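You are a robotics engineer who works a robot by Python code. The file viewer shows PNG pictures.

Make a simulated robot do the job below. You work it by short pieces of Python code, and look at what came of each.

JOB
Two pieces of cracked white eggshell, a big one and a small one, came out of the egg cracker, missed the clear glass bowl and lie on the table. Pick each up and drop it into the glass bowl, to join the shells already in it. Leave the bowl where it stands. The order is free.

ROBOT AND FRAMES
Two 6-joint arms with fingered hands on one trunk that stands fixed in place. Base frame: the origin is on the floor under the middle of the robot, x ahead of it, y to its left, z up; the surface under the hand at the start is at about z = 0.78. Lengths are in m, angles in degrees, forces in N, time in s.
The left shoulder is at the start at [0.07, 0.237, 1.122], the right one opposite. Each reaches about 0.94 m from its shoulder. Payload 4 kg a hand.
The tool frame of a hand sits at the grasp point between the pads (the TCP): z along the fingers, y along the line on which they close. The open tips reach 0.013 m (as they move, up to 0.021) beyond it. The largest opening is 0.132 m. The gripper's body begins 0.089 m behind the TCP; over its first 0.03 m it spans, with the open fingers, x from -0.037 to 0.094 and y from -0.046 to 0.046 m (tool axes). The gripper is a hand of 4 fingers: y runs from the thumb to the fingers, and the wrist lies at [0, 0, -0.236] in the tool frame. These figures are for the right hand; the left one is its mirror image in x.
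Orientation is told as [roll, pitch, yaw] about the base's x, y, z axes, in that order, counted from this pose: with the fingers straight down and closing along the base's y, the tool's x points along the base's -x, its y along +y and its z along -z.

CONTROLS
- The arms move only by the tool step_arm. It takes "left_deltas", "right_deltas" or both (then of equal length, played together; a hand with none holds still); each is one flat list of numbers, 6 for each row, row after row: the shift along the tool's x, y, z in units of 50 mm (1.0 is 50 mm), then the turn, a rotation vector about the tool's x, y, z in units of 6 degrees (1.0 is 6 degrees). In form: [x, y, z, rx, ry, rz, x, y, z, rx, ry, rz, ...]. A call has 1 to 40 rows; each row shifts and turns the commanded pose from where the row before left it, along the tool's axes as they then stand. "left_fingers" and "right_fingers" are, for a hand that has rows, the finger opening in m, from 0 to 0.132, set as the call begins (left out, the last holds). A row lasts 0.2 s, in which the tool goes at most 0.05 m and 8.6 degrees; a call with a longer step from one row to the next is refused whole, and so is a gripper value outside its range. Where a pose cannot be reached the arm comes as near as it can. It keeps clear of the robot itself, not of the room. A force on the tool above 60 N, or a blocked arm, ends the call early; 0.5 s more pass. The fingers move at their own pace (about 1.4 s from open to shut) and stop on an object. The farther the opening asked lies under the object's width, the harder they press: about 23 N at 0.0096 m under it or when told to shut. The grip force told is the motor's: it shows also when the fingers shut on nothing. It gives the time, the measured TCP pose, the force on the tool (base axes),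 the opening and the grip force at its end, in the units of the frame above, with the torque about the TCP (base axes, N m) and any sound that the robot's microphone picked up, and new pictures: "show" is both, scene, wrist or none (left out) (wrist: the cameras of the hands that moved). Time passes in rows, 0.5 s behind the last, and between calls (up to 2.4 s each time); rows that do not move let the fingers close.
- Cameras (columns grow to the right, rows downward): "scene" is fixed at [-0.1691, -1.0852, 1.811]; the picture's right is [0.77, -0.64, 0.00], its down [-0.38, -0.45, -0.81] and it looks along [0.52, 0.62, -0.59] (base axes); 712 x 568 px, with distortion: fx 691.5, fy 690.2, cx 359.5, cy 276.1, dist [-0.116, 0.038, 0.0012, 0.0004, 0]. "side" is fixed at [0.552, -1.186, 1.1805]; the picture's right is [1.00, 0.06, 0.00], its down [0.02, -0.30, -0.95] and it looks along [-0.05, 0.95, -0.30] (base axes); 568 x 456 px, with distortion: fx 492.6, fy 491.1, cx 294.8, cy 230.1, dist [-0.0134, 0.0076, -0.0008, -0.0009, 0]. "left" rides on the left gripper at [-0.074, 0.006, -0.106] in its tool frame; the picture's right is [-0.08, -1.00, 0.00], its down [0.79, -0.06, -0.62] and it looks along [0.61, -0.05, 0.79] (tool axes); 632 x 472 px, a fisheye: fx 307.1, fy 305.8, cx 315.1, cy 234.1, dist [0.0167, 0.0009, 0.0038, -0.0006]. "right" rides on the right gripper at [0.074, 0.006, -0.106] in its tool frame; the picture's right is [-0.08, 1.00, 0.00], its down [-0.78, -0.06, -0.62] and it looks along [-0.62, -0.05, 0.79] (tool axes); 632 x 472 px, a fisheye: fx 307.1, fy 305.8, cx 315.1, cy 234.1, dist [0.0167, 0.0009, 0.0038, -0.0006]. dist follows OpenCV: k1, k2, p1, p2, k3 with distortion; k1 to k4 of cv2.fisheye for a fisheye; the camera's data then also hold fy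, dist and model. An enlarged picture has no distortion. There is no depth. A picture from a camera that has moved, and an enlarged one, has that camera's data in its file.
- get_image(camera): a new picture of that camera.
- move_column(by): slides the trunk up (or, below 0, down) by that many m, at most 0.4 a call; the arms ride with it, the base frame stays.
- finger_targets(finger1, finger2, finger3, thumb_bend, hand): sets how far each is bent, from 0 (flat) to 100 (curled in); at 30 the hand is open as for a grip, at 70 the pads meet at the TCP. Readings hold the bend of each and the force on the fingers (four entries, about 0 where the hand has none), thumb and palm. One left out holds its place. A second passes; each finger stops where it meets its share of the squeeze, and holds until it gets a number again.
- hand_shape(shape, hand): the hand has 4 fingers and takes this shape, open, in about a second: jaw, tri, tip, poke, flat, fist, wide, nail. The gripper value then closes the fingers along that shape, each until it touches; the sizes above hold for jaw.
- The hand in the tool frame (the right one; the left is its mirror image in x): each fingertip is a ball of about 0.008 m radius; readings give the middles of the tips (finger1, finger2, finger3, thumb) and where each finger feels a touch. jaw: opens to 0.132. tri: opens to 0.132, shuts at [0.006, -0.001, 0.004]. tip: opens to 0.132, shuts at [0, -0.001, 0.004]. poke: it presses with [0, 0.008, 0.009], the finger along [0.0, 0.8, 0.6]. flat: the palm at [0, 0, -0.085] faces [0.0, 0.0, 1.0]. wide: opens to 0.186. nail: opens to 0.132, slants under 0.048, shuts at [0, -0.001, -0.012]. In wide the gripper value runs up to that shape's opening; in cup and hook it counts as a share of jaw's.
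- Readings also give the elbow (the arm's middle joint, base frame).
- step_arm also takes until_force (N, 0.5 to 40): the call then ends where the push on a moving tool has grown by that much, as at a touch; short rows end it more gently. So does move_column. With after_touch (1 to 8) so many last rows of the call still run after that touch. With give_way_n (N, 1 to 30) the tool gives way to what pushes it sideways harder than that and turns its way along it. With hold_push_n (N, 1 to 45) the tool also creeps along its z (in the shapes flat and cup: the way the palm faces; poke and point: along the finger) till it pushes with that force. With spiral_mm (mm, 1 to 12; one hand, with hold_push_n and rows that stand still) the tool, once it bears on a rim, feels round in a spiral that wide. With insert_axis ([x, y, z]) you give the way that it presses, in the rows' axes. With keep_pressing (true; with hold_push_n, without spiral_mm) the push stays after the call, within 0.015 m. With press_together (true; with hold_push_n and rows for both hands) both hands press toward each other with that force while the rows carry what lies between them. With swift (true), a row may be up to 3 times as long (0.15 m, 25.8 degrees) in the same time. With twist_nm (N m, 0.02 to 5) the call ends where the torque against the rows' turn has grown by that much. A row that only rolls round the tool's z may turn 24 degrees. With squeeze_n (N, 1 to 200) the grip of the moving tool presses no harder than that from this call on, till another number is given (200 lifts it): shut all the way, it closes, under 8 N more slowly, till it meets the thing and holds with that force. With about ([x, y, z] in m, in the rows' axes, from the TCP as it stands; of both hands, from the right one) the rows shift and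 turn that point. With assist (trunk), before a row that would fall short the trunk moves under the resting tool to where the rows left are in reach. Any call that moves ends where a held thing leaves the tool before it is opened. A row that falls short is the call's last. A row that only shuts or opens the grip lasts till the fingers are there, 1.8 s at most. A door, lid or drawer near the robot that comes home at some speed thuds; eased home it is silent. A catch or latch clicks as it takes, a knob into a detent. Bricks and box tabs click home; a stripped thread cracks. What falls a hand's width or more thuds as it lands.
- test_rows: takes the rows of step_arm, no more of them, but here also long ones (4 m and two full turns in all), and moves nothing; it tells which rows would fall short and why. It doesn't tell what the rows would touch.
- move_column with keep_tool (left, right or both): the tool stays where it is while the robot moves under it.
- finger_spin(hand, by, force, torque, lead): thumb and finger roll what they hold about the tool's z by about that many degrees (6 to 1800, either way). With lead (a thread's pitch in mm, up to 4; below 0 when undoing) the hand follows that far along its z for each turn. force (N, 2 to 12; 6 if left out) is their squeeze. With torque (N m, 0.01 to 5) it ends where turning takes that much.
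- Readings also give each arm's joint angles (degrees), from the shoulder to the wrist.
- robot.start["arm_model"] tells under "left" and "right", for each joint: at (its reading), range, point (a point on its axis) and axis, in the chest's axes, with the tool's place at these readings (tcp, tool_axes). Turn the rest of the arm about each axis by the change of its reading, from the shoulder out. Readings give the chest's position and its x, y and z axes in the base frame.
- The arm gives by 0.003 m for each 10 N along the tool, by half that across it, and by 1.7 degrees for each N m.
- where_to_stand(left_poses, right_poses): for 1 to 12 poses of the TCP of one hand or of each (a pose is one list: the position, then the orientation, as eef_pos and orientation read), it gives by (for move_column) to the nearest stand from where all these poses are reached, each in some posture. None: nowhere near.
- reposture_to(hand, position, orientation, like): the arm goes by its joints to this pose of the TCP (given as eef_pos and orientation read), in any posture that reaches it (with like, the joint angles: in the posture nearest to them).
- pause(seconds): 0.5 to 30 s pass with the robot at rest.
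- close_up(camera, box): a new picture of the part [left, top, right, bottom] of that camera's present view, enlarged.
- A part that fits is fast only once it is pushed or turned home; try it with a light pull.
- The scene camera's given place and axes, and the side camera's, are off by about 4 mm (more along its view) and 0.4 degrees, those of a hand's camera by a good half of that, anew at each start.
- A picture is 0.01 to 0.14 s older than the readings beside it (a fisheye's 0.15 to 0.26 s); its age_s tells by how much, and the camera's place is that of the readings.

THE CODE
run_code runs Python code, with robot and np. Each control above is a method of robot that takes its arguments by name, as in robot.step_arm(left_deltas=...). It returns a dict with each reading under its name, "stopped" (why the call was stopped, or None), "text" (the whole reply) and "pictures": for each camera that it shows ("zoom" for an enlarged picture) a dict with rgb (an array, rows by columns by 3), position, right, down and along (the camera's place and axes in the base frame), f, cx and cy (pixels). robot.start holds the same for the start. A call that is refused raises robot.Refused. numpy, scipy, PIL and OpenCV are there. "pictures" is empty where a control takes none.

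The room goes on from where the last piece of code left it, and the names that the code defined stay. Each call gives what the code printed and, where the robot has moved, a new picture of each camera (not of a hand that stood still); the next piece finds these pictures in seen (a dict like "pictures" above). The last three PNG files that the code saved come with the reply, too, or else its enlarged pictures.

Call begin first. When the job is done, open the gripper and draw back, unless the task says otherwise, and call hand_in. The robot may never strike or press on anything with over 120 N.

Request:
begin()

```text
The code runs in /workdir/runs/start0.
clock: 0.0
left_eef_pos: [0.5085, 0.687, 1.1055]
left_orientation: [0.0, 0.0, 0.0]
left_ft_force: [-0.5, 0.3, 0.0]
left_wrist_torque: [-0.04, 0.01, 0.01]
left_width: 0.1317
left_grasp_force: 0.0
left_shape: jaw
left_bend: [30.0, 30.0, 30.0, 30.0]
left_finger forces: [0.0, 0.1, 0.0, 0.0, 0.1, 0.0]
left_fingertips: [[-0.0233, 0.0744, 0.0046], [-0.0004, 0.0734, 0.0048], [0.0237, 0.0744, 0.005], [0.0004, -0.0758, 0.0045]]
left_joint angles: [-31.1, 132.6, 0.0, 47.3, 140.9, -90.8, 60.1]
left_elbow: [0.2208, 0.5011, 1.3153]
right_eef_pos: [0.2847, -0.3882, 1.1062]
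right_orientation: [0.0, -0.1, 0.1]
right_ft_force: [0.4, -0.2, 0.2]
right_wrist_torque: [0.0, 0.01, -0.02]
right_width: 0.1319
right_grasp_force: 0.1
right_shape: jaw
right_bend: [30.0, 30.0, 30.0, 30.0]
right_finger forces: [0.1, 0.0, 0.0, 0.1, 0.0, 0.0]
right_fingertips: [[0.0233, 0.074, 0.0052], [-0.0005, 0.0739, 0.0062], [-0.0227, 0.0741, 0.0052], [-0.0011, -0.0747, 0.004]]
right_joint angles: [41.1, 99.8, 0.0, 131.9, -54.3, 113.8, 135.9]
right_elbow: [0.0515, -0.5916, 1.1884]
trunk travel left (down, up): [-0.604, 0.336]
chest position: [0.001, 0.0, 1.122]
chest axes: [[1.0, -0.0001, -0.0003], [0.0001, 1.0, -0.0001], [0.0003, 0.0001, 1.0]]
at 0 s; pictures: scene, right, left, side
```

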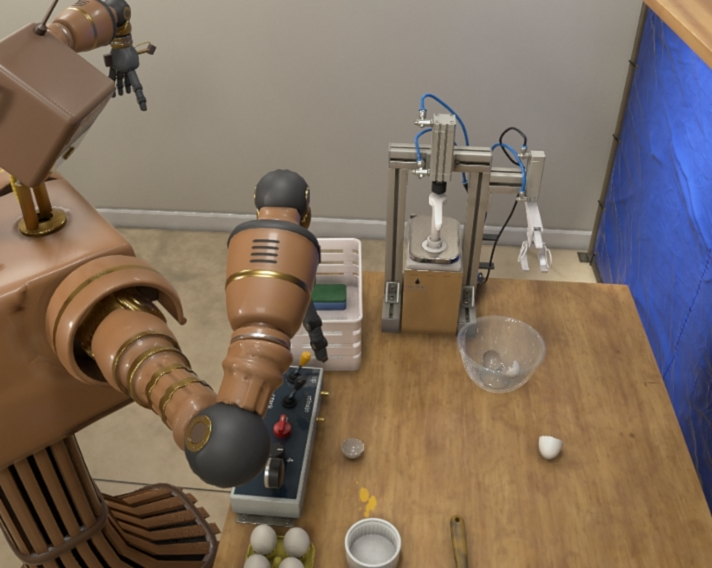

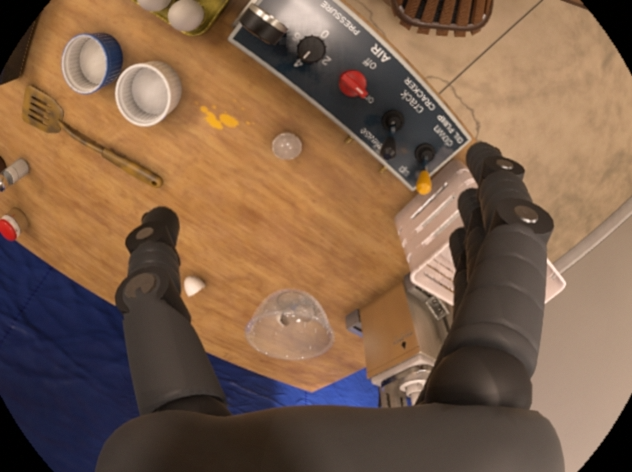

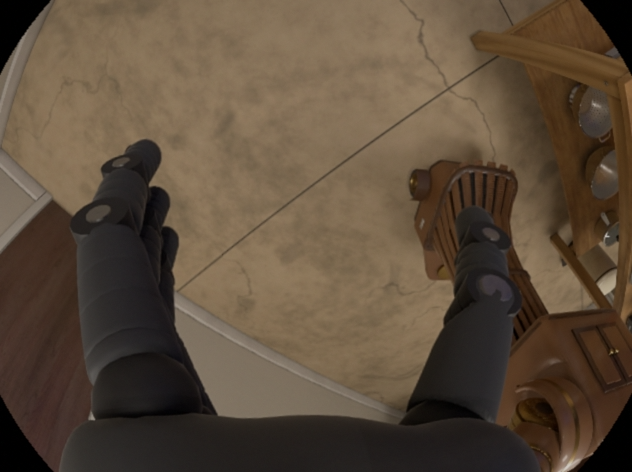

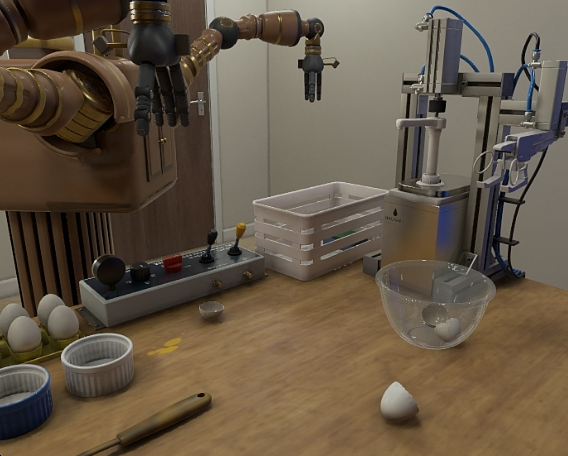

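```python
print(robot.start.keys())
for k,v in robot.start['pictures'].items():
    print(k,{a:b for a,b in v.items() if a!='rgb'})
from PIL import Image
ims=[]
def cu(cam,box,name):
    r=robot.close_up(camera=cam,box=box)
    p=r['pictures']['zoom']
    Image.fromarray(p['rgb']).save(name+'.png')
    return p
z1=cu('side',[181,286,241,336],'a')
z2=cu('side',[360,370,440,434],'b')
z3=cu('side',[365,245,505,360],'c')
print({a:b for a,b in z1.items() if a!='rgb'}, z1['rgb'].shape)
```

```text
dict_keys(['stopped', 'text', 'clock', 'left_eef_pos', 'left_orientation', 'left_ft_force', 'left_wrist_torque', 'left_width', 'left_grasp_force', 'left_shape', 'left_bend', 'left_finger forces', 'left_fingertips', 'left_joint angles', 'left_elbow', 'right_eef_pos', 'right_orientation', 'right_ft_force', 'right_wrist_torque', 'right_width', 'right_grasp_force', 'right_shape', 'right_bend', 'right_finger forces', 'right_fingertips', 'right_joint angles', 'right_elbow', 'trunk travel left (down, up)', 'chest position', 'chest axes', 'pictures', 'arm_model'])
scene {'position': array([-0.1691, -1.0852,  1.811 ]), 'right': array([ 0.7667, -0.642 ,  0.    ]), 'down': array([-0.3781, -0.4515, -0.8082]), 'along': array([ 0.5189,  0.6196, -0.5889]), 'f': 691.5, 'cx': 359.5, 'cy': 276.1, 'fy': 690.2, 'dist': array([-0.116 ,  0.038 ,  0.0012,  0.0004,  0.    ]), 'model': 'radial', 'age_s': 0.044}
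right {'position': array([ 0.2093, -0.3818,  1.213 ]), 'right': array([ 0.0779,  0.997 , -0.0019]), 'down': array([ 0.7855, -0.0601,  0.6159]), 'along': array([ 0.614 , -0.0495, -0.7878]), 'f': 307.1, 'cx': 315.1, 'cy': 234.1, 'fy': 305.8, 'dist': array([ 0.0167,  0.0009,  0.0038, -0.0006]), 'model': 'fisheye', 'age_s': 0.226}
left {'position': array([0.5811, 0.6929, 1.2109]), 'right': array([ 7.730e-02, -9.971e-01,  8.000e-04]), 'down': array([-0.7847, -0.0605,  0.6169]), 'along': array([-0.6151, -0.0484, -0.787 ]), 'f': 307.1, 'cx': 315.1, 'cy': 234.1, 'fy': 305.8, 'dist': array([ 0.0167,  0.0009,  0.0038, -0.0006]), 'model': 'fisheye', 'age_s': 0.249}
side {'position': array([ 0.552 , -1.186 ,  1.1805]), 'right': array([0.9984, 0.0565, 0.    ]), 'down': array([ 0.017 , -0.2998, -0.9539]), 'along': array([-0.0539,  0.9523, -0.3003]), 'f': 492.6, 'cx': 294.8, 'cy': 230.1, 'fy': 491.1, 'dist': array([-0.0134,  0.0076, -0.0008, -0.0009,  0.    ]), 'model': 'radial', 'age_s': 0.04}
{'position': array([ 0.552 , -1.186 ,  1.1805]), 'right': array([0.9984, 0.0565, 0.    ]), 'down': array([ 0.017 , -0.2998, -0.9539]), 'along': array([-0.0539,  0.9523, -0.3003]), 'f': 4437.5, 'cx': 1039.2, 'cy': -505.6, 'age_s': 0.04} (453, 568, 3)
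at 0 s; pictures: a.png, b.png, c.png
```

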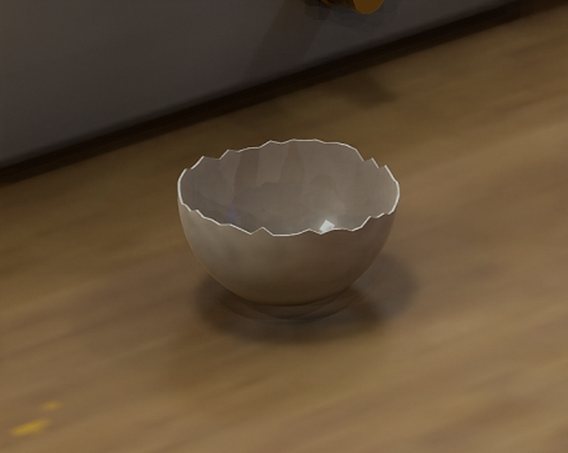

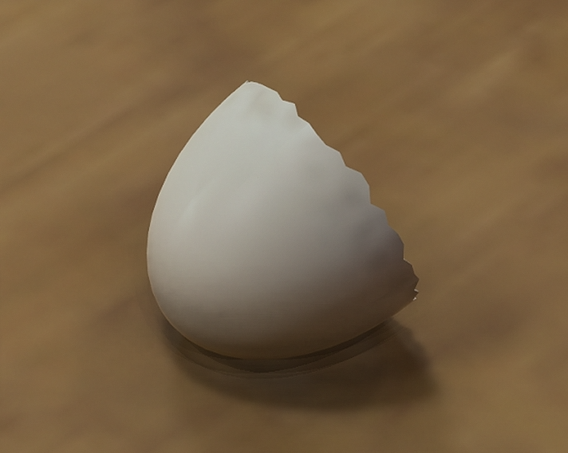

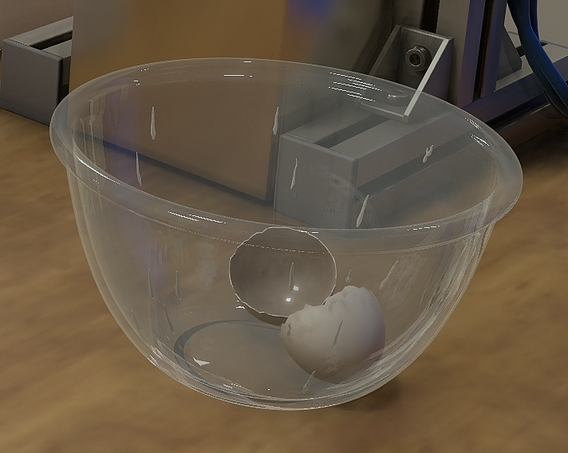

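```python
import cv2
def ray(p,u,v):
    m=p.get('model')
    f=p['f'];fy=p.get('fy',f)
    K=np.array([[f,0,p['cx']],[0,fy,p['cy']],[0,0,1]],float)
    pt=np.array([[[u,v]]],float)
    if m=='fisheye':
        x,y=cv2.fisheye.undistortPoints(pt,K,np.array(p['dist'],float))[0,0]
    elif m=='radial':
        x,y=cv2.undistortPoints(pt,K,np.array(p['dist'],float))[0,0]
    else:
        x=(u-p['cx'])/f;y=(v-p['cy'])/fy
    d=np.array(p['along'])+x*np.array(p['right'])+y*np.array(p['down'])
    return np.array(p['position']),d/np.linalg.norm(d)
def proj(p,P):
    P=np.atleast_2d(P)-np.array(p['position'])
    c=np.stack([P@p['right'],P@p['down'],P@p['along']],1)
    m=p.get('model');f=p['f'];fy=p.get('fy',f)
    K=np.array([[f,0,p['cx']],[0,fy,p['cy']],[0,0,1]],float)
    if m=='fisheye':
        return cv2.fisheye.projectPoints(c[None],np.zeros(3),np.zeros(3),K,np.array(p['dist'],float))[0][0]
    d=np.array(p['dist'],float) if m=='radial' else np.zeros(5)
    return cv2.projectPoints(c,np.zeros(3),np.zeros(3),K,d)[0][:,0]
def tri(rs):
    A=np.zeros((3,3));b=np.zeros(3)
    for o,d in rs:
        M=np.eye(3)-np.outer(d,d);A+=M;b+=M@o
    P=np.linalg.solve(A,b)
    return P,[np.linalg.norm(np.cross(P-o,d)) for o,d in rs]
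def onz(r,z):
    o,d=r;return o+d*(z-o[2])/d[2]
S=robot.start['pictures']
print('small',tri([ray(S['scene'],352,448),ray(S['side'],211,310),ray(S['right'],287,146)]))
print('big',tri([ray(S['scene'],549,447),ray(S['side'],398,402),ray(S['right'],194,286)]))
s1=cu('scene',[322,424,382,472],'a')
s2=cu('scene',[519,423,579,471],'b')
s3=cu('scene',[441,305,561,401],'c')
```

```text
small (array([ 0.36543269, -0.43257149,  0.79892725]), [np.float64(0.004844437372467598), np.float64(0.002267095644266494), np.float64(0.004064666414898918)])
big (array([ 0.64711315, -0.66993948,  0.80089616]), [np.float64(0.004244268130947703), np.float64(0.002642312164073587), np.float64(0.0029034587389298277)])
at 0 s; pictures: a.png, b.png, c.png
```

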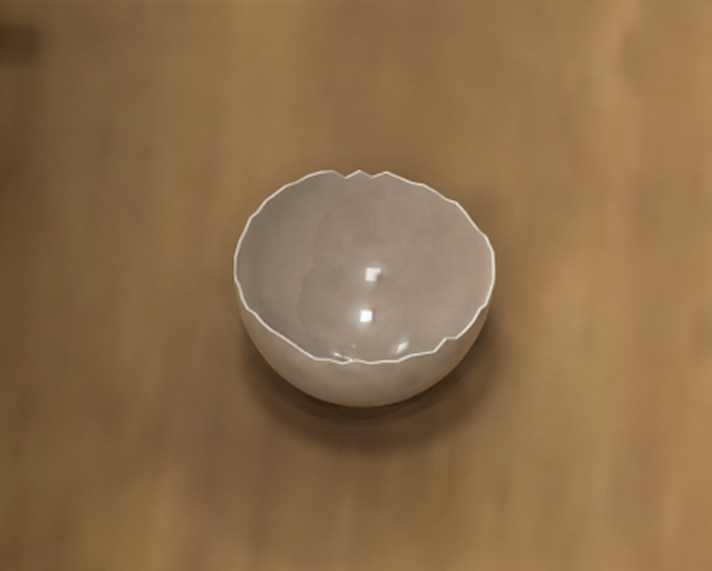

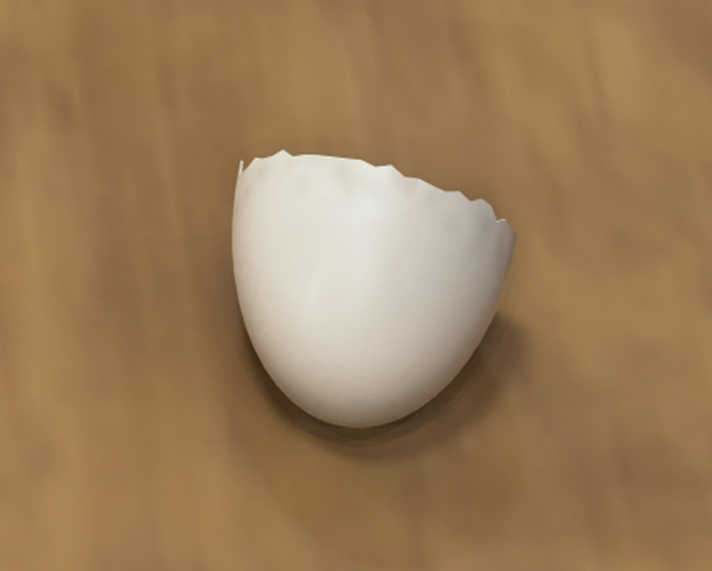

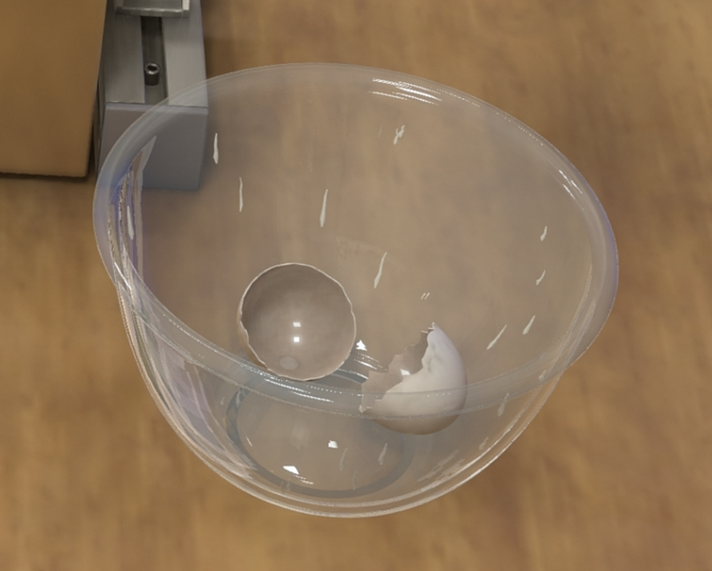

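```python
from scipy.optimize import least_squares
from scipy.spatial.transform import Rotation as Rot
rim_scene=[(94,205),(130,128),(220,75),(320,63),(450,90),(560,160),(618,255),(590,345),(500,402),(400,418),(270,396),(150,325)]
rim_side=[(50,130),(100,77),(220,57),(360,73),(470,115),(522,180),(470,226),(360,238),(200,217),(90,180)]
def res(x,sets):
    out=[]
    for p,pts in sets:
        for u,v in pts:
            P=onz(ray(p,u,v),x[2]);out.append(np.hypot(P[0]-x[0],P[1]-x[1])-x[3])
    return out
o=least_squares(res,[0.7,-0.45,0.87,0.08],args=([(s3,rim_scene),(z3,rim_side)],));print('bowl rim',o.x,np.round(o.fun,4))
BOWL=o.x
R0=np.diag([-1.,1,-1])
def RM(o): return Rot.from_euler('xyz',o,degrees=True).as_matrix()@R0
last=robot.start
def pose(r=None):
    r=r or last
    return np.array(r['right_eef_pos']),RM(r['right_orientation'])
def rows_to(p0,Ra,p1,Rb,step=0.03,ang=6):
    rv=Rot.from_matrix(Ra.T@Rb).as_rotvec()
    n=int(max(1,np.ceil(np.linalg.norm(p1-p0)/step),np.ceil(np.degrees(np.linalg.norm(rv))/ang)))
    rows=[];R=Ra.copy()
    for i in range(n):
        rows+=list(R.T@((p1-p0)/n)/0.05)+list(np.degrees(rv/n)/6)
        R=R@Rot.from_rotvec(rv/n).as_matrix()
    return [float(a) for a in rows]
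def brief(r):
    for k in ['stopped','clock','right_eef_pos','right_orientation','right_ft_force','right_width','right_grasp_force','right_finger forces','right_fingertips','right_joint angles','right_elbow']:
        print(' ',k,r.get(k))
    t=r['text']
    for l in t.split('\n'):
        if any(w in l.lower() for w in ['sound','touch','short','heard','crack','microphone']): print('  >>',l)
def go(p,o,step=0.03,ang=6,quiet=False,**kw):
    global last
    p0,Ra=pose()
    rows=rows_to(p0,Ra,np.array(p,float),RM(o),step,ang)
    last=robot.step_arm(right_deltas=rows,**kw)
    if not quiet: brief(last)
    return last
def test(p,o):
    p0,Ra=pose()
    print(robot.test_rows(right_deltas=rows_to(p0,Ra,np.array(p,float),RM(o),0.045,8))['text'])
for yaw in [-45,0,45]:
    print(yaw)
    test([0.647,-0.67,0.80],[0,0,yaw])
    test([0.365,-0.433,0.80],[0,0,yaw])
    test([BOWL[0],BOWL[1],0.88],[0,0,yaw])
print(robot.start['arm_model']['right'])
```

```text
bowl rim [ 0.72741804 -0.46510902  0.87442691  0.09040093] [ 0.     -0.0003  0.0009  0.0007 -0.0013 -0.0032 -0.0008  0.0002  0.0016
  0.0028  0.0025  0.0011 -0.0016 -0.0021  0.0007  0.0008 -0.      0.002
  0.0028 -0.0013 -0.005  -0.0005]
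-45
right hand would fall short: row 1, 2, 13 (row 1: joint 5 at its end (1 is at the shoulder); short by 0.031 m and 2.0 degrees; no clear posture reaches the last pose from here; it does with the tool turned by [0.0, -30.0, 0.0] degrees about the base axes; with assist the robot looks for a place from which the rows are in reach)
right fingertips at the last pose, as now bent (base frame): [[0.682, -0.602, 0.795], [0.698, -0.618, 0.795], [0.714, -0.634, 0.795], [0.592, -0.723, 0.796]]
right hand would fall short: row 1, 2, 3, 4, 5, 6, 7, 8 (row 1: joint 5 at its end (1 is at the shoulder); short by 0.035 m and 5.0 degrees; the last pose is in reach with the trunk moved by 0.1 m; with assist the robot looks for a place from which the rows are in reach)
right fingertips at the last pose, as now bent (base frame): [[0.4, -0.365, 0.795], [0.416, -0.381, 0.795], [0.433, -0.397, 0.795], [0.311, -0.486, 0.796]]
right hand would fall short: row 8, 9, 10, 11, 12 (row 8: joint 2 at its end (1 is at the shoulder); short by 0.041 m and 4.0 degrees; another posture of the arm reaches the last pose; with assist the robot looks for a place from which the rows are in reach)
right fingertips at the last pose, as now bent (base frame): [[0.762, -0.397, 0.875], [0.779, -0.413, 0.875], [0.795, -0.43, 0.875], [0.673, -0.519, 0.876]]
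0
right hand would fall short: row 1, 2, 3 (row 1: joint 5 at its end (1 is at the shoulder); short by 0.031 m and 0.0 degrees; no clear posture reaches the last pose from here; it does with the tool turned by [0.0, -30.0, 0.0] degrees about the base axes; with assist the robot looks for a place from which the rows are in reach)
right fingertips at the last pose, as now bent (base frame): [[0.623, -0.596, 0.795], [0.646, -0.597, 0.795], [0.669, -0.597, 0.795], [0.645, -0.746, 0.796]]
right hand would fall short: row 1, 2, 3, 4, 5, 6, 7, 8 (row 1: joint 5 at its end (1 is at the shoulder); short by 0.035 m and 0.0 degrees; the last pose is in reach with the trunk moved by 0.1 m; with assist the robot looks for a place from which the rows are in reach)
right fingertips at the last pose, as now bent (base frame): [[0.341, -0.359, 0.795], [0.364, -0.359, 0.795], [0.387, -0.359, 0.795], [0.364, -0.508, 0.796]]
right hand would fall short: row 8, 9, 10, 11, 12 (row 8: joint 2 at its end (1 is at the shoulder); short by 0.041 m and 0.0 degrees; another posture of the arm reaches the last pose; with assist the robot looks for a place from which the rows are in reach)
right fingertips at the last pose, as now bent (base frame): [[0.704, -0.392, 0.875], [0.727, -0.392, 0.875], [0.75, -0.392, 0.875], [0.726, -0.541, 0.876]]
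45
right hand would fall short: row 1, 2, 3, 4, 5, 6, 7, 8, 9, 10, 11, 12, 13 (row 1: joint 5 at its end (1 is at the shoulder); short by 0.031 m and 2.0 degrees; no clear posture reaches the last pose from here; it does with the tool turned by [-21.0, -21.0, 0.0] degrees about the base axes; with assist the robot looks for a place from which the rows are in reach)
right fingertips at the last pose, as now bent (base frame): [[0.577, -0.635, 0.795], [0.593, -0.618, 0.795], [0.61, -0.602, 0.795], [0.699, -0.724, 0.796]]
right hand would fall short: row 1, 2, 3, 4, 5, 6, 7, 8 (row 1: joint 5 at its end (1 is at the shoulder); short by 0.035 m and 5.0 degrees; the last pose is in reach with the trunk moved by 0.1 m; with assist the robot looks for a place from which the rows are in reach)
right fingertips at the last pose, as now bent (base frame): [[0.295, -0.397, 0.795], [0.312, -0.381, 0.795], [0.328, -0.365, 0.795], [0.417, -0.487, 0.796]]
right hand would fall short: row 8, 9, 10, 11, 12 (row 8: joint 2 at its end (1 is at the shoulder); short by 0.041 m and 4.0 degrees; another posture of the arm reaches the last pose; with assist the robot looks for a place from which the rows are in reach)
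right fingertips at the last pose, as now bent (base frame): [[0.658, -0.43, 0.875], [0.674, -0.413, 0.875], [0.69, -0.397, 0.875], [0.779, -0.519, 0.876]]
{'at': [41.11, 99.79, 0.0, 131.9, -54.32, 113.82, 135.92], 'range': [[-66.0, 170.0], [-23.0, 147.0], [0.0, 0.0], [2.0, 144.0], [-164.0, 164.0], [-115.0, 115.0], [-172.0, 172.0]], 'point': [[0.0697, -0.1638, 0.0003], [0.0697, -0.2368, 0.0003], [0.0577, -0.3427, 0.014], [0.0532, -0.59, 0.0667], [0.1358, -0.541, 0.1276], [0.2834, -0.3881, 0.2214], [0.2834, -0.3881, 0.1664]], 'axis': [[0.0, -1.0, -0.0001], [-0.7533, 0.0, -0.6576], [0.0, 0.0, 0.0], [-0.6481, 0.1699, 0.7424], [0.6354, 0.6581, 0.404], [-0.7191, 0.6949, -0.0011], [0.0009, -0.0006, -1.0]], 'slides': [False, False, False, False, False, False, False], 'tcp': [0.2836, -0.3882, -0.0149], 'tool_axes': [[-1.0, -0.001, -0.0009], [-0.001, 1.0, -0.0006], [0.0009, -0.0006, -1.0]]}
at 0 s; pictures: scene, side
```

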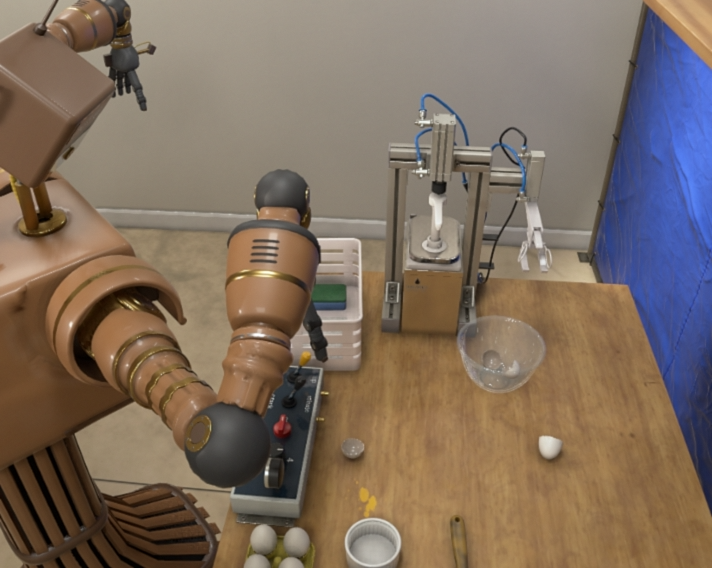

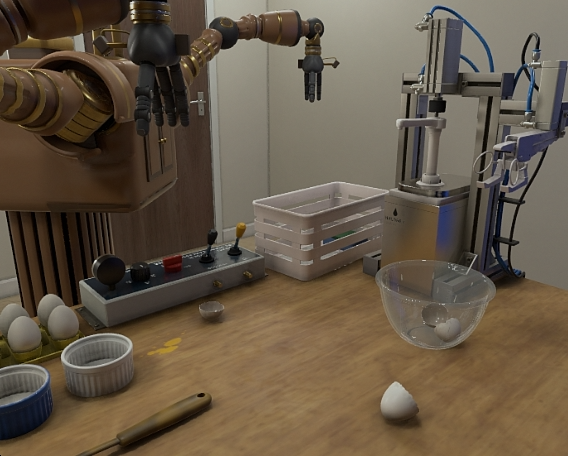

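```python
AM=robot.start['arm_model']['right']
q0=np.array(AM['at']);RNG=np.array(AM['range'])
def fk(q,h=1.122):
    R=np.eye(3);t=np.zeros(3);pts=[]
    for i in range(7):
        a=np.array(AM['axis'][i]);p=np.array(AM['point'][i])
        pts.append(R@p+t+[0.001,0,h])
        if np.linalg.norm(a)<0.5: continue
        Ri=Rot.from_rotvec(a/np.linalg.norm(a)*np.radians(q[i]-q0[i])).as_matrix()
        t=R@(p-Ri@p)+t;R=R@Ri
    return R@np.array(AM['tcp'])+t+[0.001,0,h],R@np.array(AM['tool_axes']).T,np.array(pts)
idx=[0,1,3,4,5,6]
def ik(p,o,h,n=25,seed=None):
    Rt=RM(o) if np.shape(o)==(3,) else o;sols=[];rs=np.random.RandomState(0)
    def f(x):
        q=np.zeros(7);q[idx]=x;P,R,_=fk(q,h)
        return np.r_[P-p,0.3*Rot.from_matrix(Rt.T@R).as_rotvec()]
    for k in range(n):
        x0=rs.uniform(RNG[idx,0],RNG[idx,1]) if seed is None or k>0 else np.clip(np.array(seed)[idx],RNG[idx,0]+.1,RNG[idx,1]-.1)
        s=least_squares(f,x0,bounds=(RNG[idx,0],RNG[idx,1]),max_nfev=60)
        if np.linalg.norm(s.fun)<1e-3 and not any(np.abs(s.x-a[idx]).max()<3 for a in sols):
            q=np.zeros(7);q[idx]=s.x;sols.append(q)
    return sols
np.set_printoptions(precision=4,suppress=True,linewidth=150)
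print(fk(q0))
for nm,p in [('small',[0.365,-0.433,0.80]),('big',[0.647,-0.67,0.80]),('bowl',[0.72,-0.47,0.87])]:
    for h in [1.122,1.22,1.32]:
        for q in ik(np.array(p),[0,0,0],h,12):
            print(nm,h,q.round(0),'elbow',fk(q,h)[2][3].round(2))
print(robot.where_to_stand(right_poses=[[0.365,-0.433,0.80,0,0,0],[0.647,-0.67,0.80,0,0,0],[0.72,-0.47,0.87,0,0,0]])['text'])
a=cu('scene',[470,130,600,290],'a');b=cu('side',[440,40,568,220],'b')
```

```text
(array([ 0.2846, -0.3882,  1.1071]), array([[-1.    , -0.001 ,  0.0009],
       [-0.001 ,  1.    , -0.0006],
       [-0.0009, -0.0006, -1.    ]]), array([[ 0.0707, -0.1638,  1.1223],
       [ 0.0707, -0.2368,  1.1223],
       [ 0.0587, -0.3427,  1.136 ],
       [ 0.0542, -0.59  ,  1.1887],
       [ 0.1368, -0.541 ,  1.2496],
       [ 0.2844, -0.3881,  1.3434],
       [ 0.2844, -0.3881,  1.2884]]))
small 1.22 [-20.  70.   0. 121.  63. -82. -61.] elbow [ 0.06 -0.57  1.1 ]
small 1.22 [ -44.  110.    0.  121. -102.   44.  134.] elbow [ 0.18 -0.57  1.29]
small 1.22 [-44. 110.   0. 121.  78. -44. -46.] elbow [ 0.18 -0.57  1.29]
small 1.32 [-17.  46.   0. 110.  44. -87. -76.] elbow [ 0.03 -0.5   1.07]
bowl 1.122 [  72.   21.    0.   32.    6. -105. -108.] elbow [ 0.4  -0.36  1.05]
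bowl 1.22 [  69.   20.    0.   22.    7.  -92. -108.] elbow [ 0.4  -0.36  1.13]
by: None
at 0 s; pictures: scene, side, a.png, b.png
```

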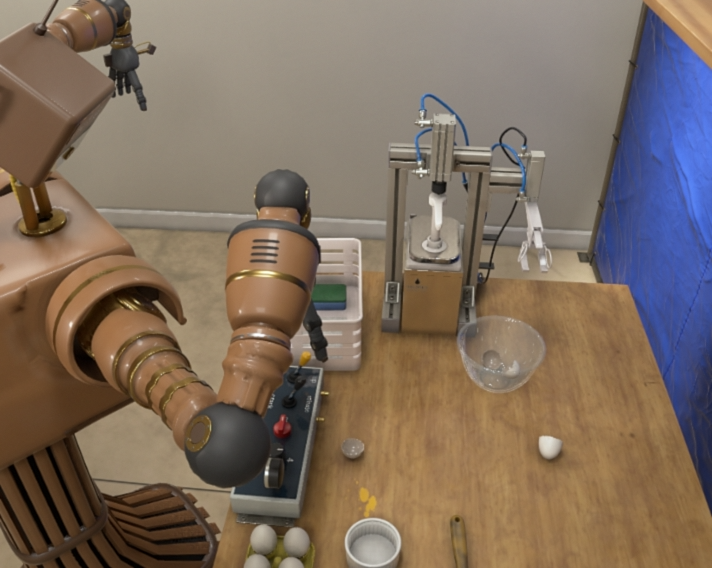

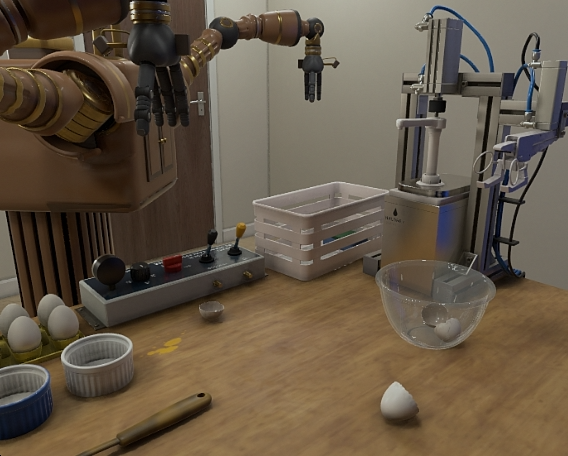

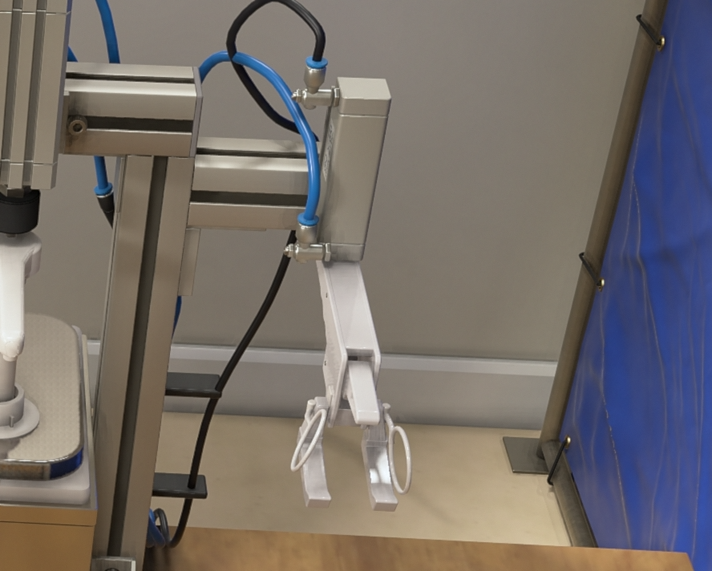

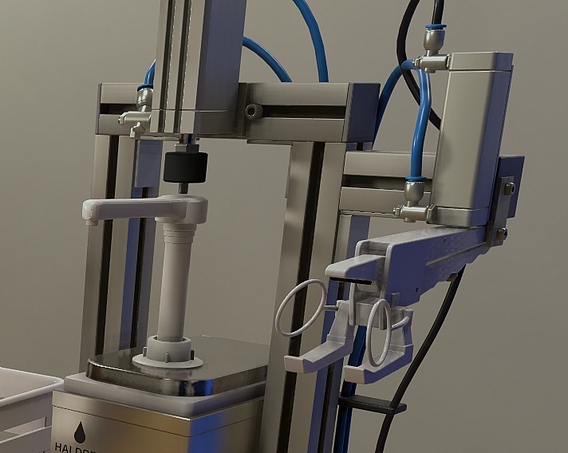

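```python
for nm,pa,pb in [('jawL',(318,502),(293,365)),('jawR',(385,507),(353,375)),('blade',(368,420),(340,270)),('cyltop',(362,90),(478,55)),('nozzle',(10,355),(90,215)),('frame top R',(197,68),(360,85))]:
    print(nm,tri([ray(a,*pa),ray(b,*pb)]))
for nm,pa,pb in [('yellow lever',(306,358),(241,229)),('red',(283,424),(173,261)),('gauge',(274,470),(108,270)),('box corner',(323,369),(264,258)),('basket corner',(361,312),(308,216)),('ramekin',(373,540),(97,350)),('spat',(457,518),(208,398)),('brass',(323,420),(221,284))]:
    print(nm,tri([ray(S['scene'],*pa),ray(S['side'],*pb)]))
def Rtilt(az,tilt,yaw):
    # fingers lean so that they point outward along azimuth az
    ax=np.array([np.sin(np.radians(az)),-np.cos(np.radians(az)),0])
    return Rot.from_rotvec(ax*np.radians(tilt)).as_matrix()@RM([0,0,yaw])
print(Rtilt(-40,20,0)[:,2])
for nm,p,az in [('big',[0.647,-0.67,0.80],-37),('bowl',[0.71,-0.48,0.86],-25)]:
  for h in [1.122,1.22]:
    for tl in [10,20,30]:
        for q in ik(np.array(p),Rtilt(az,tl,az),h,10):
            print(nm,h,tl,q.round(0),'elbow',fk(q,h)[2][3].round(2))
```

```text
jawL (array([ 0.7871, -0.4525,  1.0244]), [np.float64(0.00046135603590334215), np.float64(0.0004613560359032713)])
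jawR (array([ 0.8126, -0.4794,  1.0244]), [np.float64(0.0008502576940645574), np.float64(0.0008502576940644536)])
blade (array([ 0.8018, -0.466 ,  1.0816]), [np.float64(0.002020538712657798), np.float64(0.0020205387126574813)])
cyltop (array([ 0.9101, -0.353 ,  1.2013]), [np.float64(0.0006818903437818827), np.float64(0.0006818903437815138)])
nozzle (array([ 0.6822, -0.3096,  1.0967]), [np.float64(0.0023536800596242234), np.float64(0.0023536800596241658)])
frame top R (array([ 0.8762, -0.2579,  1.1871]), [np.float64(0.0034800627154080443), np.float64(0.0034800627154079507)])
yellow lever (array([ 0.3911, -0.2535,  0.8864]), [np.float64(0.0006054976600245362), np.float64(0.0006054976600243369)])
red (array([ 0.2751, -0.3358,  0.8475]), [np.float64(0.000310860797516843), np.float64(0.0003108607975170718)])
gauge (array([ 0.1933, -0.4277,  0.8665]), [np.float64(0.0026531282380621354), np.float64(0.0026531282380622017)])
box corner (array([ 0.4357, -0.2463,  0.8231]), [np.float64(0.00011030009982681572), np.float64(0.00011030009982677266)])
basket corner (array([ 0.5295, -0.2522,  0.9209]), [np.float64(0.006567964725083583), np.float64(0.006567964725083536)])
ramekin (array([ 0.2524, -0.6154,  0.826 ]), [np.float64(0.0013493430353344494), np.float64(0.0013493430353343102)])
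spat (array([ 0.4101, -0.6549,  0.7837]), [np.float64(2.4881930543608397e-05), np.float64(2.4881930543687452e-05)])
brass (array([ 0.3634, -0.34  ,  0.8027]), [np.float64(0.0018771641763401668), np.float64(0.0018771641763400664)])
[ 0.262  -0.2198 -0.9397]
big 1.122 10 [ 59.  39.   0.  36.  18. -90. -84.] elbow [ 0.33 -0.46  1.  ]
big 1.122 20 [ 44.  42.   0.  56.  25. -87. -77.] elbow [ 0.28 -0.48  0.95]
big 1.122 30 [ 33.  45.   0.  68.  27. -79. -69.] elbow [ 0.24 -0.49  0.93]
big 1.122 30 [-61. 135.   0.  68. -53.  19. 128.] elbow [ 0.31 -0.49  1.22]
big 1.122 30 [-61. 135.   0.  68. 127. -19. -52.] elbow [ 0.31 -0.49  1.22]
big 1.22 20 [ 41.  38.   0.  45.  24. -74. -78.] elbow [ 0.28 -0.46  1.03]
big 1.22 30 [ 30.  40.   0.  59.  25. -67. -71.] elbow [ 0.24 -0.47  1.  ]
bowl 1.122 10 [  57.   23.    0.   58.   12. -106.  -79.] elbow [ 0.36 -0.38  0.97]
bowl 1.122 20 [  48.   25.    0.   72.   14. -102.  -76.] elbow [ 0.33 -0.39  0.93]
bowl 1.122 30 [ 41.  26.   0.  82.  13. -95. -73.] elbow [ 0.3 -0.4  0.9]
bowl 1.22 10 [ 51.  22.   0.  52.  13. -95. -79.] elbow [ 0.35 -0.37  1.03]
bowl 1.22 20 [ 41.  24.   0.  67.  13. -90. -76.] elbow [ 0.31 -0.38  0.99]
bowl 1.22 30 [ 34.  24.   0.  77.  12. -83. -72.] elbow [ 0.28 -0.39  0.97]
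at 0 s; pictures: none, as the robot has not moved
```

```python
last=robot.move_column(by=0.12);brief(last);print(last['chest position'])
H=last['chest position'][2]
for p in [[0.365,-0.433,0.795],[0.365,-0.433,0.90],[0.40,-0.47,1.0],[0.45,-0.52,1.05],[0.45,-0.52,1.1]]:
    for q in ik(np.array(p),[0,0,-45],H,10):
        print(p,q.round(0),'elbow',fk(q,H)[2][3].round(2))
```

```text
stopped None
  clock 2.0
  right_eef_pos [0.2855, -0.3881, 1.2253]
  right_orientation [0.0, -0.1, 0.1]
  right_ft_force [0.3, -0.2, -0.5]
  right_width 0.1319
  right_grasp_force 0.0
  right_finger forces [0.0, 0.1, 0.0, 0.0, 0.1, 0.0]
  right_fingertips [[0.0233, 0.074, 0.0052], [-0.0005, 0.0739, 0.0062], [-0.0227, 0.0741, 0.0052], [-0.0011, -0.0747, 0.004]]
  right_joint angles [41.4, 99.0, 0.0, 132.0, -54.5, 114.4, 136.4]
  right_elbow [0.0568, -0.5929, 1.3058]
[0.0, 0.0004, 1.2425]
[0.365, -0.433, 0.795] [-19.  62.   0. 118.  57. -86. -20.] elbow [ 0.05 -0.55  1.07]
[0.365, -0.433, 0.795] [-53. 118.   0. 118.  77. -33.   5.] elbow [ 0.23 -0.55  1.32]
[0.45, -0.52, 1.05] [ -8. 109.   0. 105. 106. -77. -30.] elbow [ 0.12 -0.58  1.35]
[0.45, -0.52, 1.05] [ -8. 109.   0. 105. -74.  77. 150.] elbow [ 0.12 -0.58  1.35]
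[0.45, -0.52, 1.05] [  21.   71.    0.  105.   78. -115.  -29.] elbow [ 0.14 -0.58  1.15]
[0.45, -0.52, 1.1] [ -5. 113.   0. 104. 112. -80. -32.] elbow [ 0.11 -0.57  1.38]
[0.45, -0.52, 1.1] [ -5. 114.   0. 104. -68.  80. 148.] elbow [ 0.11 -0.57  1.38]
at 2 s; pictures: scene, right, left, side
```

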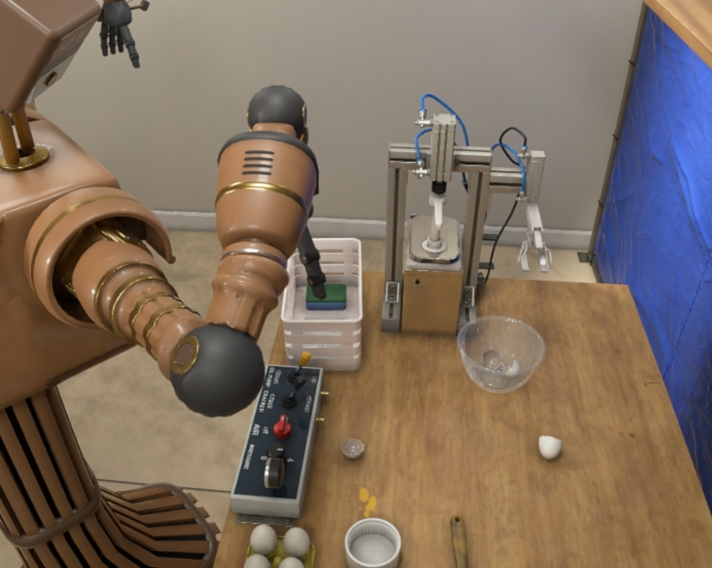

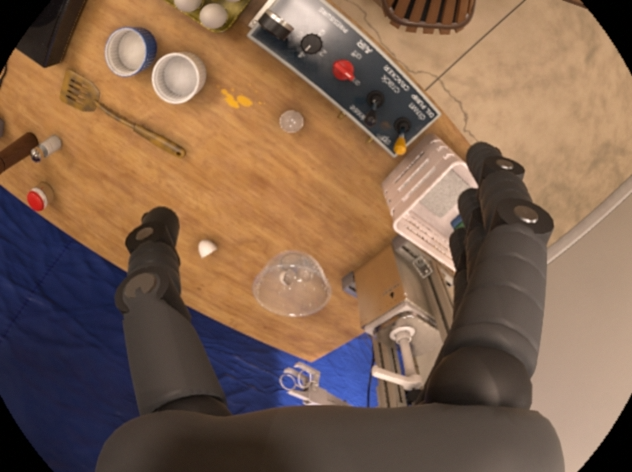

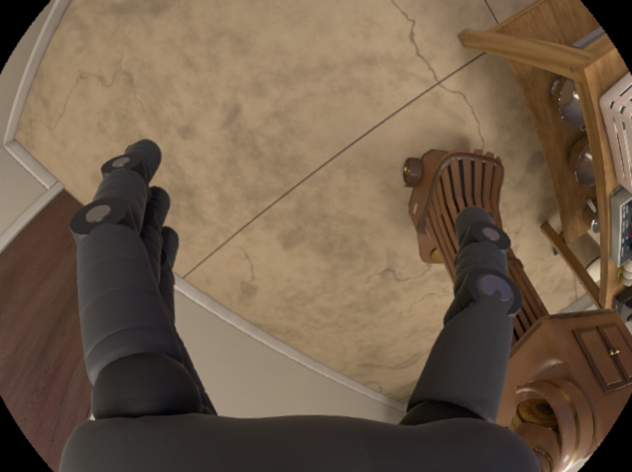

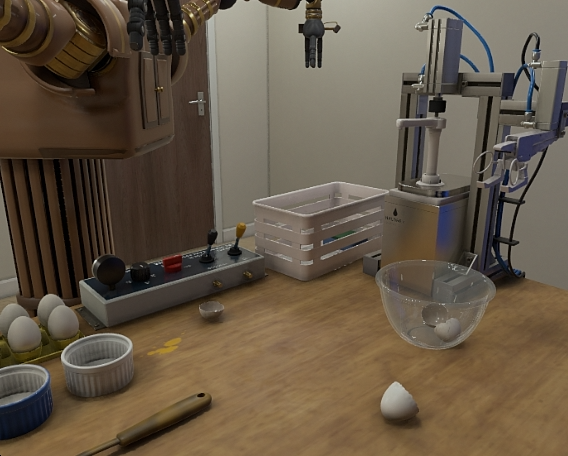

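```python
qc=np.array(last['right_joint angles'])
def eul(R): return Rot.from_matrix(R@R0.T).as_euler('xyz',degrees=True)
for h in [1.30]:
  for p,R in [([0.365,-0.433,0.795],RM([0,0,-45])),([0.365,-0.433,0.88],RM([0,0,-45])),([0.40,-0.47,0.92],RM([0,0,-45])),([0.47,-0.54,1.0],RM([0,0,-45])),([0.52,-0.60,1.10],Rtilt(-37,15,-45)),([0.68,-0.49,0.94],Rtilt(-25,20,-45)),([0.71,-0.48,0.85],Rtilt(-25,20,-45))]:
    for q in ik(np.array(p),R,h,10):
        if q[1]<90: print(h,p,q.round(0),'elbow',fk(q,h)[2][3].round(2))
qt=[q for q in ik(np.array([0.52,-0.60,1.10]),Rtilt(-37,15,-45),1.30,10) if q[1]<90 and q[5]<0][0]
for s in np.linspace(0,1,11):
    P,R,pts=fk(qc+(qt-qc)*s,1.30);print(P.round(2),pts[5].round(2),pts[3].round(2))
```

```text
1.3 [0.365, -0.433, 0.795] [-17.  49.   0. 112.  46. -88. -29.] elbow [ 0.03 -0.51  1.07]
1.3 [0.365, -0.433, 0.88] [-20.  70.   0. 121.  63. -82. -16.] elbow [ 0.06 -0.57  1.18]
1.3 [0.4, -0.47, 0.92] [-14.  75.   0. 115.  71. -84. -21.] elbow [ 0.08 -0.58  1.2 ]
1.3 [0.47, -0.54, 1.0] [  13.   63.    0.   98.   65. -107.  -37.] elbow [ 0.14 -0.56  1.15]
1.3 [0.52, -0.6, 1.1] [  25.   66.    0.   95.   58. -106.  -43.] elbow [ 0.16 -0.56  1.18]
1.3 [0.68, -0.49, 0.94] [ 36.  27.   0.  74.  18. -93. -54.] elbow [ 0.28 -0.4   1.06]
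1.3 [0.71, -0.48, 0.85] [ 39.  21.   0.  57.  12. -78. -56.] elbow [ 0.3  -0.37  1.06]
[ 0.28 -0.39  1.28] [ 0.28 -0.39  1.52] [ 0.06 -0.59  1.36]
[ 0.33 -0.29  1.31] [ 0.3  -0.41  1.52] [ 0.07 -0.59  1.35]
[ 0.37 -0.23  1.39] [ 0.33 -0.43  1.51] [ 0.09 -0.59  1.33]
[ 0.42 -0.22  1.48] [ 0.35 -0.45  1.5 ] [ 0.1  -0.6   1.31]
[ 0.48 -0.28  1.56] [ 0.37 -0.47  1.49] [ 0.11 -0.59  1.3 ]
[ 0.55 -0.37  1.6 ] [ 0.39 -0.48  1.47] [ 0.12 -0.59  1.28]
[ 0.61 -0.49  1.56] [ 0.41 -0.5   1.45] [ 0.13 -0.59  1.26]
[ 0.65 -0.58  1.46] [ 0.42 -0.52  1.42] [ 0.14 -0.58  1.24]
[ 0.65 -0.63  1.33] [ 0.44 -0.54  1.39] [ 0.15 -0.58  1.22]
[ 0.6  -0.63  1.19] [ 0.46 -0.55  1.36] [ 0.16 -0.57  1.2 ]
[ 0.52 -0.6   1.1 ] [ 0.47 -0.56  1.33] [ 0.16 -0.56  1.18]
at 2 s; pictures: none, as the robot has not moved
```

```python
last=robot.move_column(by=0.06);print(last['chest position'])
try:
    last=robot.reposture_to(hand='right',position=[0.52,-0.60,1.10],orientation=[float(a) for a in eul(Rtilt(-37,15,-45))],like=[float(a) for a in qt]);brief(last);print(last['chest position'])
except robot.Refused as e: print('refused',e)
```

```text
[0.0023, -0.0006, 1.3016]
  stopped None
  clock 12.4
  right_eef_pos [0.5207, -0.6016, 1.0998]
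  right_orientation [2.4, -14.7, -45.2]
  right_ft_force [1.1, 0.9, 0.5]
  right_width 0.1319
  right_grasp_force 0.1
  right_finger forces [0.0, 0.0, 0.0, 0.0, 0.1, 0.0]
  right_fingertips [[0.0233, 0.074, 0.0052], [-0.0005, 0.0739, 0.0062], [-0.0227, 0.0741, 0.0052], [-0.0011, -0.0747, 0.004]]
  right_joint angles [25.3, 65.9, 0.0, 95.3, 57.9, -105.9, -43.5]
  right_elbow [0.1602, -0.5643, 1.1796]
[0.0001, 0.0004, 1.3006]
at 12 s; pictures: scene, right, left, side
```

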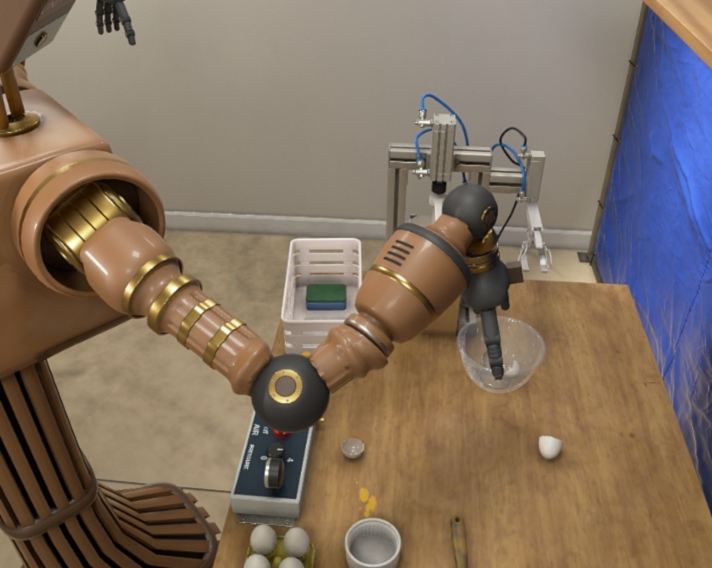

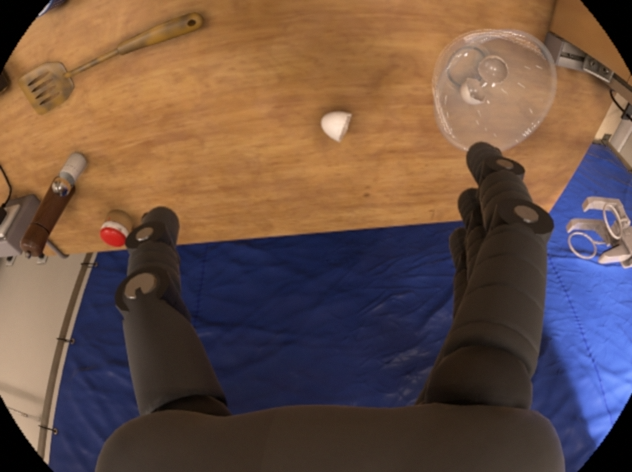

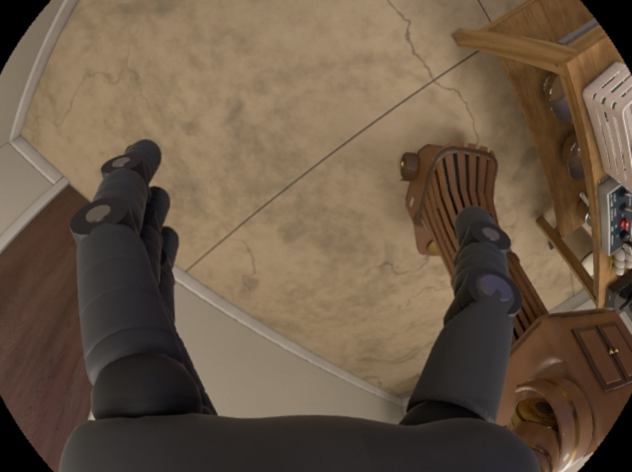

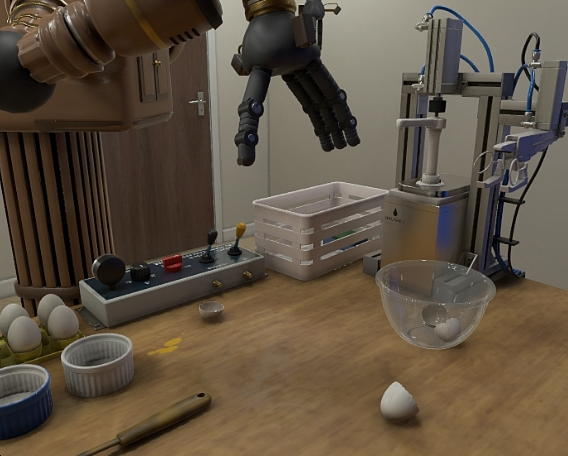

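```python
V1=seen['right']
Z=[0.]*6
ims=[]
for sh in ['tri','tip','jaw']:
    r=robot.hand_shape(shape=sh,hand='right')
    for w in [0.065,0.04]:
        last=robot.step_arm(right_deltas=Z*5,right_fingers=w)
        print(sh,w,last['right_width'],last['right_bend'],last['right_fingertips'])
    p=robot.close_up(camera='side',box=[200,20,400,180])['pictures']['zoom']['rgb']
    g=robot.get_image(camera='right')['pictures']['right']['rgb']
    Image.fromarray(np.hstack([p[:453],g[:453]])).save(sh+'.png')
```

```text
tri 0.065 0.0647 [51.0, 51.0, 1.0, 50.0] [[0.0232, 0.0398, 0.0056], [0.0004, 0.0401, 0.0045], [-0.023, 0.1015, -0.0116], [0.0005, -0.0426, 0.0045]]
tri 0.04 0.0402 [58.0, 58.0, 1.0, 58.0] [[0.0225, 0.0279, 0.005], [-0.0002, 0.0283, 0.0051], [-0.023, 0.1015, -0.0116], [-0.0004, -0.0295, 0.0034]]
tip 0.065 0.0656 [2.0, 50.0, 1.0, 50.0] [[0.0234, 0.1022, -0.012], [-0.0006, 0.0395, 0.0047], [-0.023, 0.1015, -0.0116], [0.0003, -0.0417, 0.004]]
tip 0.04 0.0387 [1.0, 58.0, 0.0, 58.0] [[0.0229, 0.1034, -0.0133], [0.0002, 0.0277, 0.0045], [-0.0224, 0.1026, -0.0132], [-0.0005, -0.0293, 0.0034]]
jaw 0.065 0.0657 [50.0, 50.0, 51.0, 50.0] [[0.0233, 0.0398, 0.0049], [0.0, 0.0394, 0.0047], [-0.0225, 0.0405, 0.0051], [0.0003, -0.0426, 0.0043]]
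jaw 0.04 0.0392 [58.0, 58.0, 58.0, 58.0] [[0.0229, 0.0278, 0.006], [0.0001, 0.028, 0.0046], [-0.023, 0.0274, 0.0048], [0.0, -0.0294, 0.0038]]
at 28 s; pictures: scene, right, side, tri.png, tip.png, jaw.png
```

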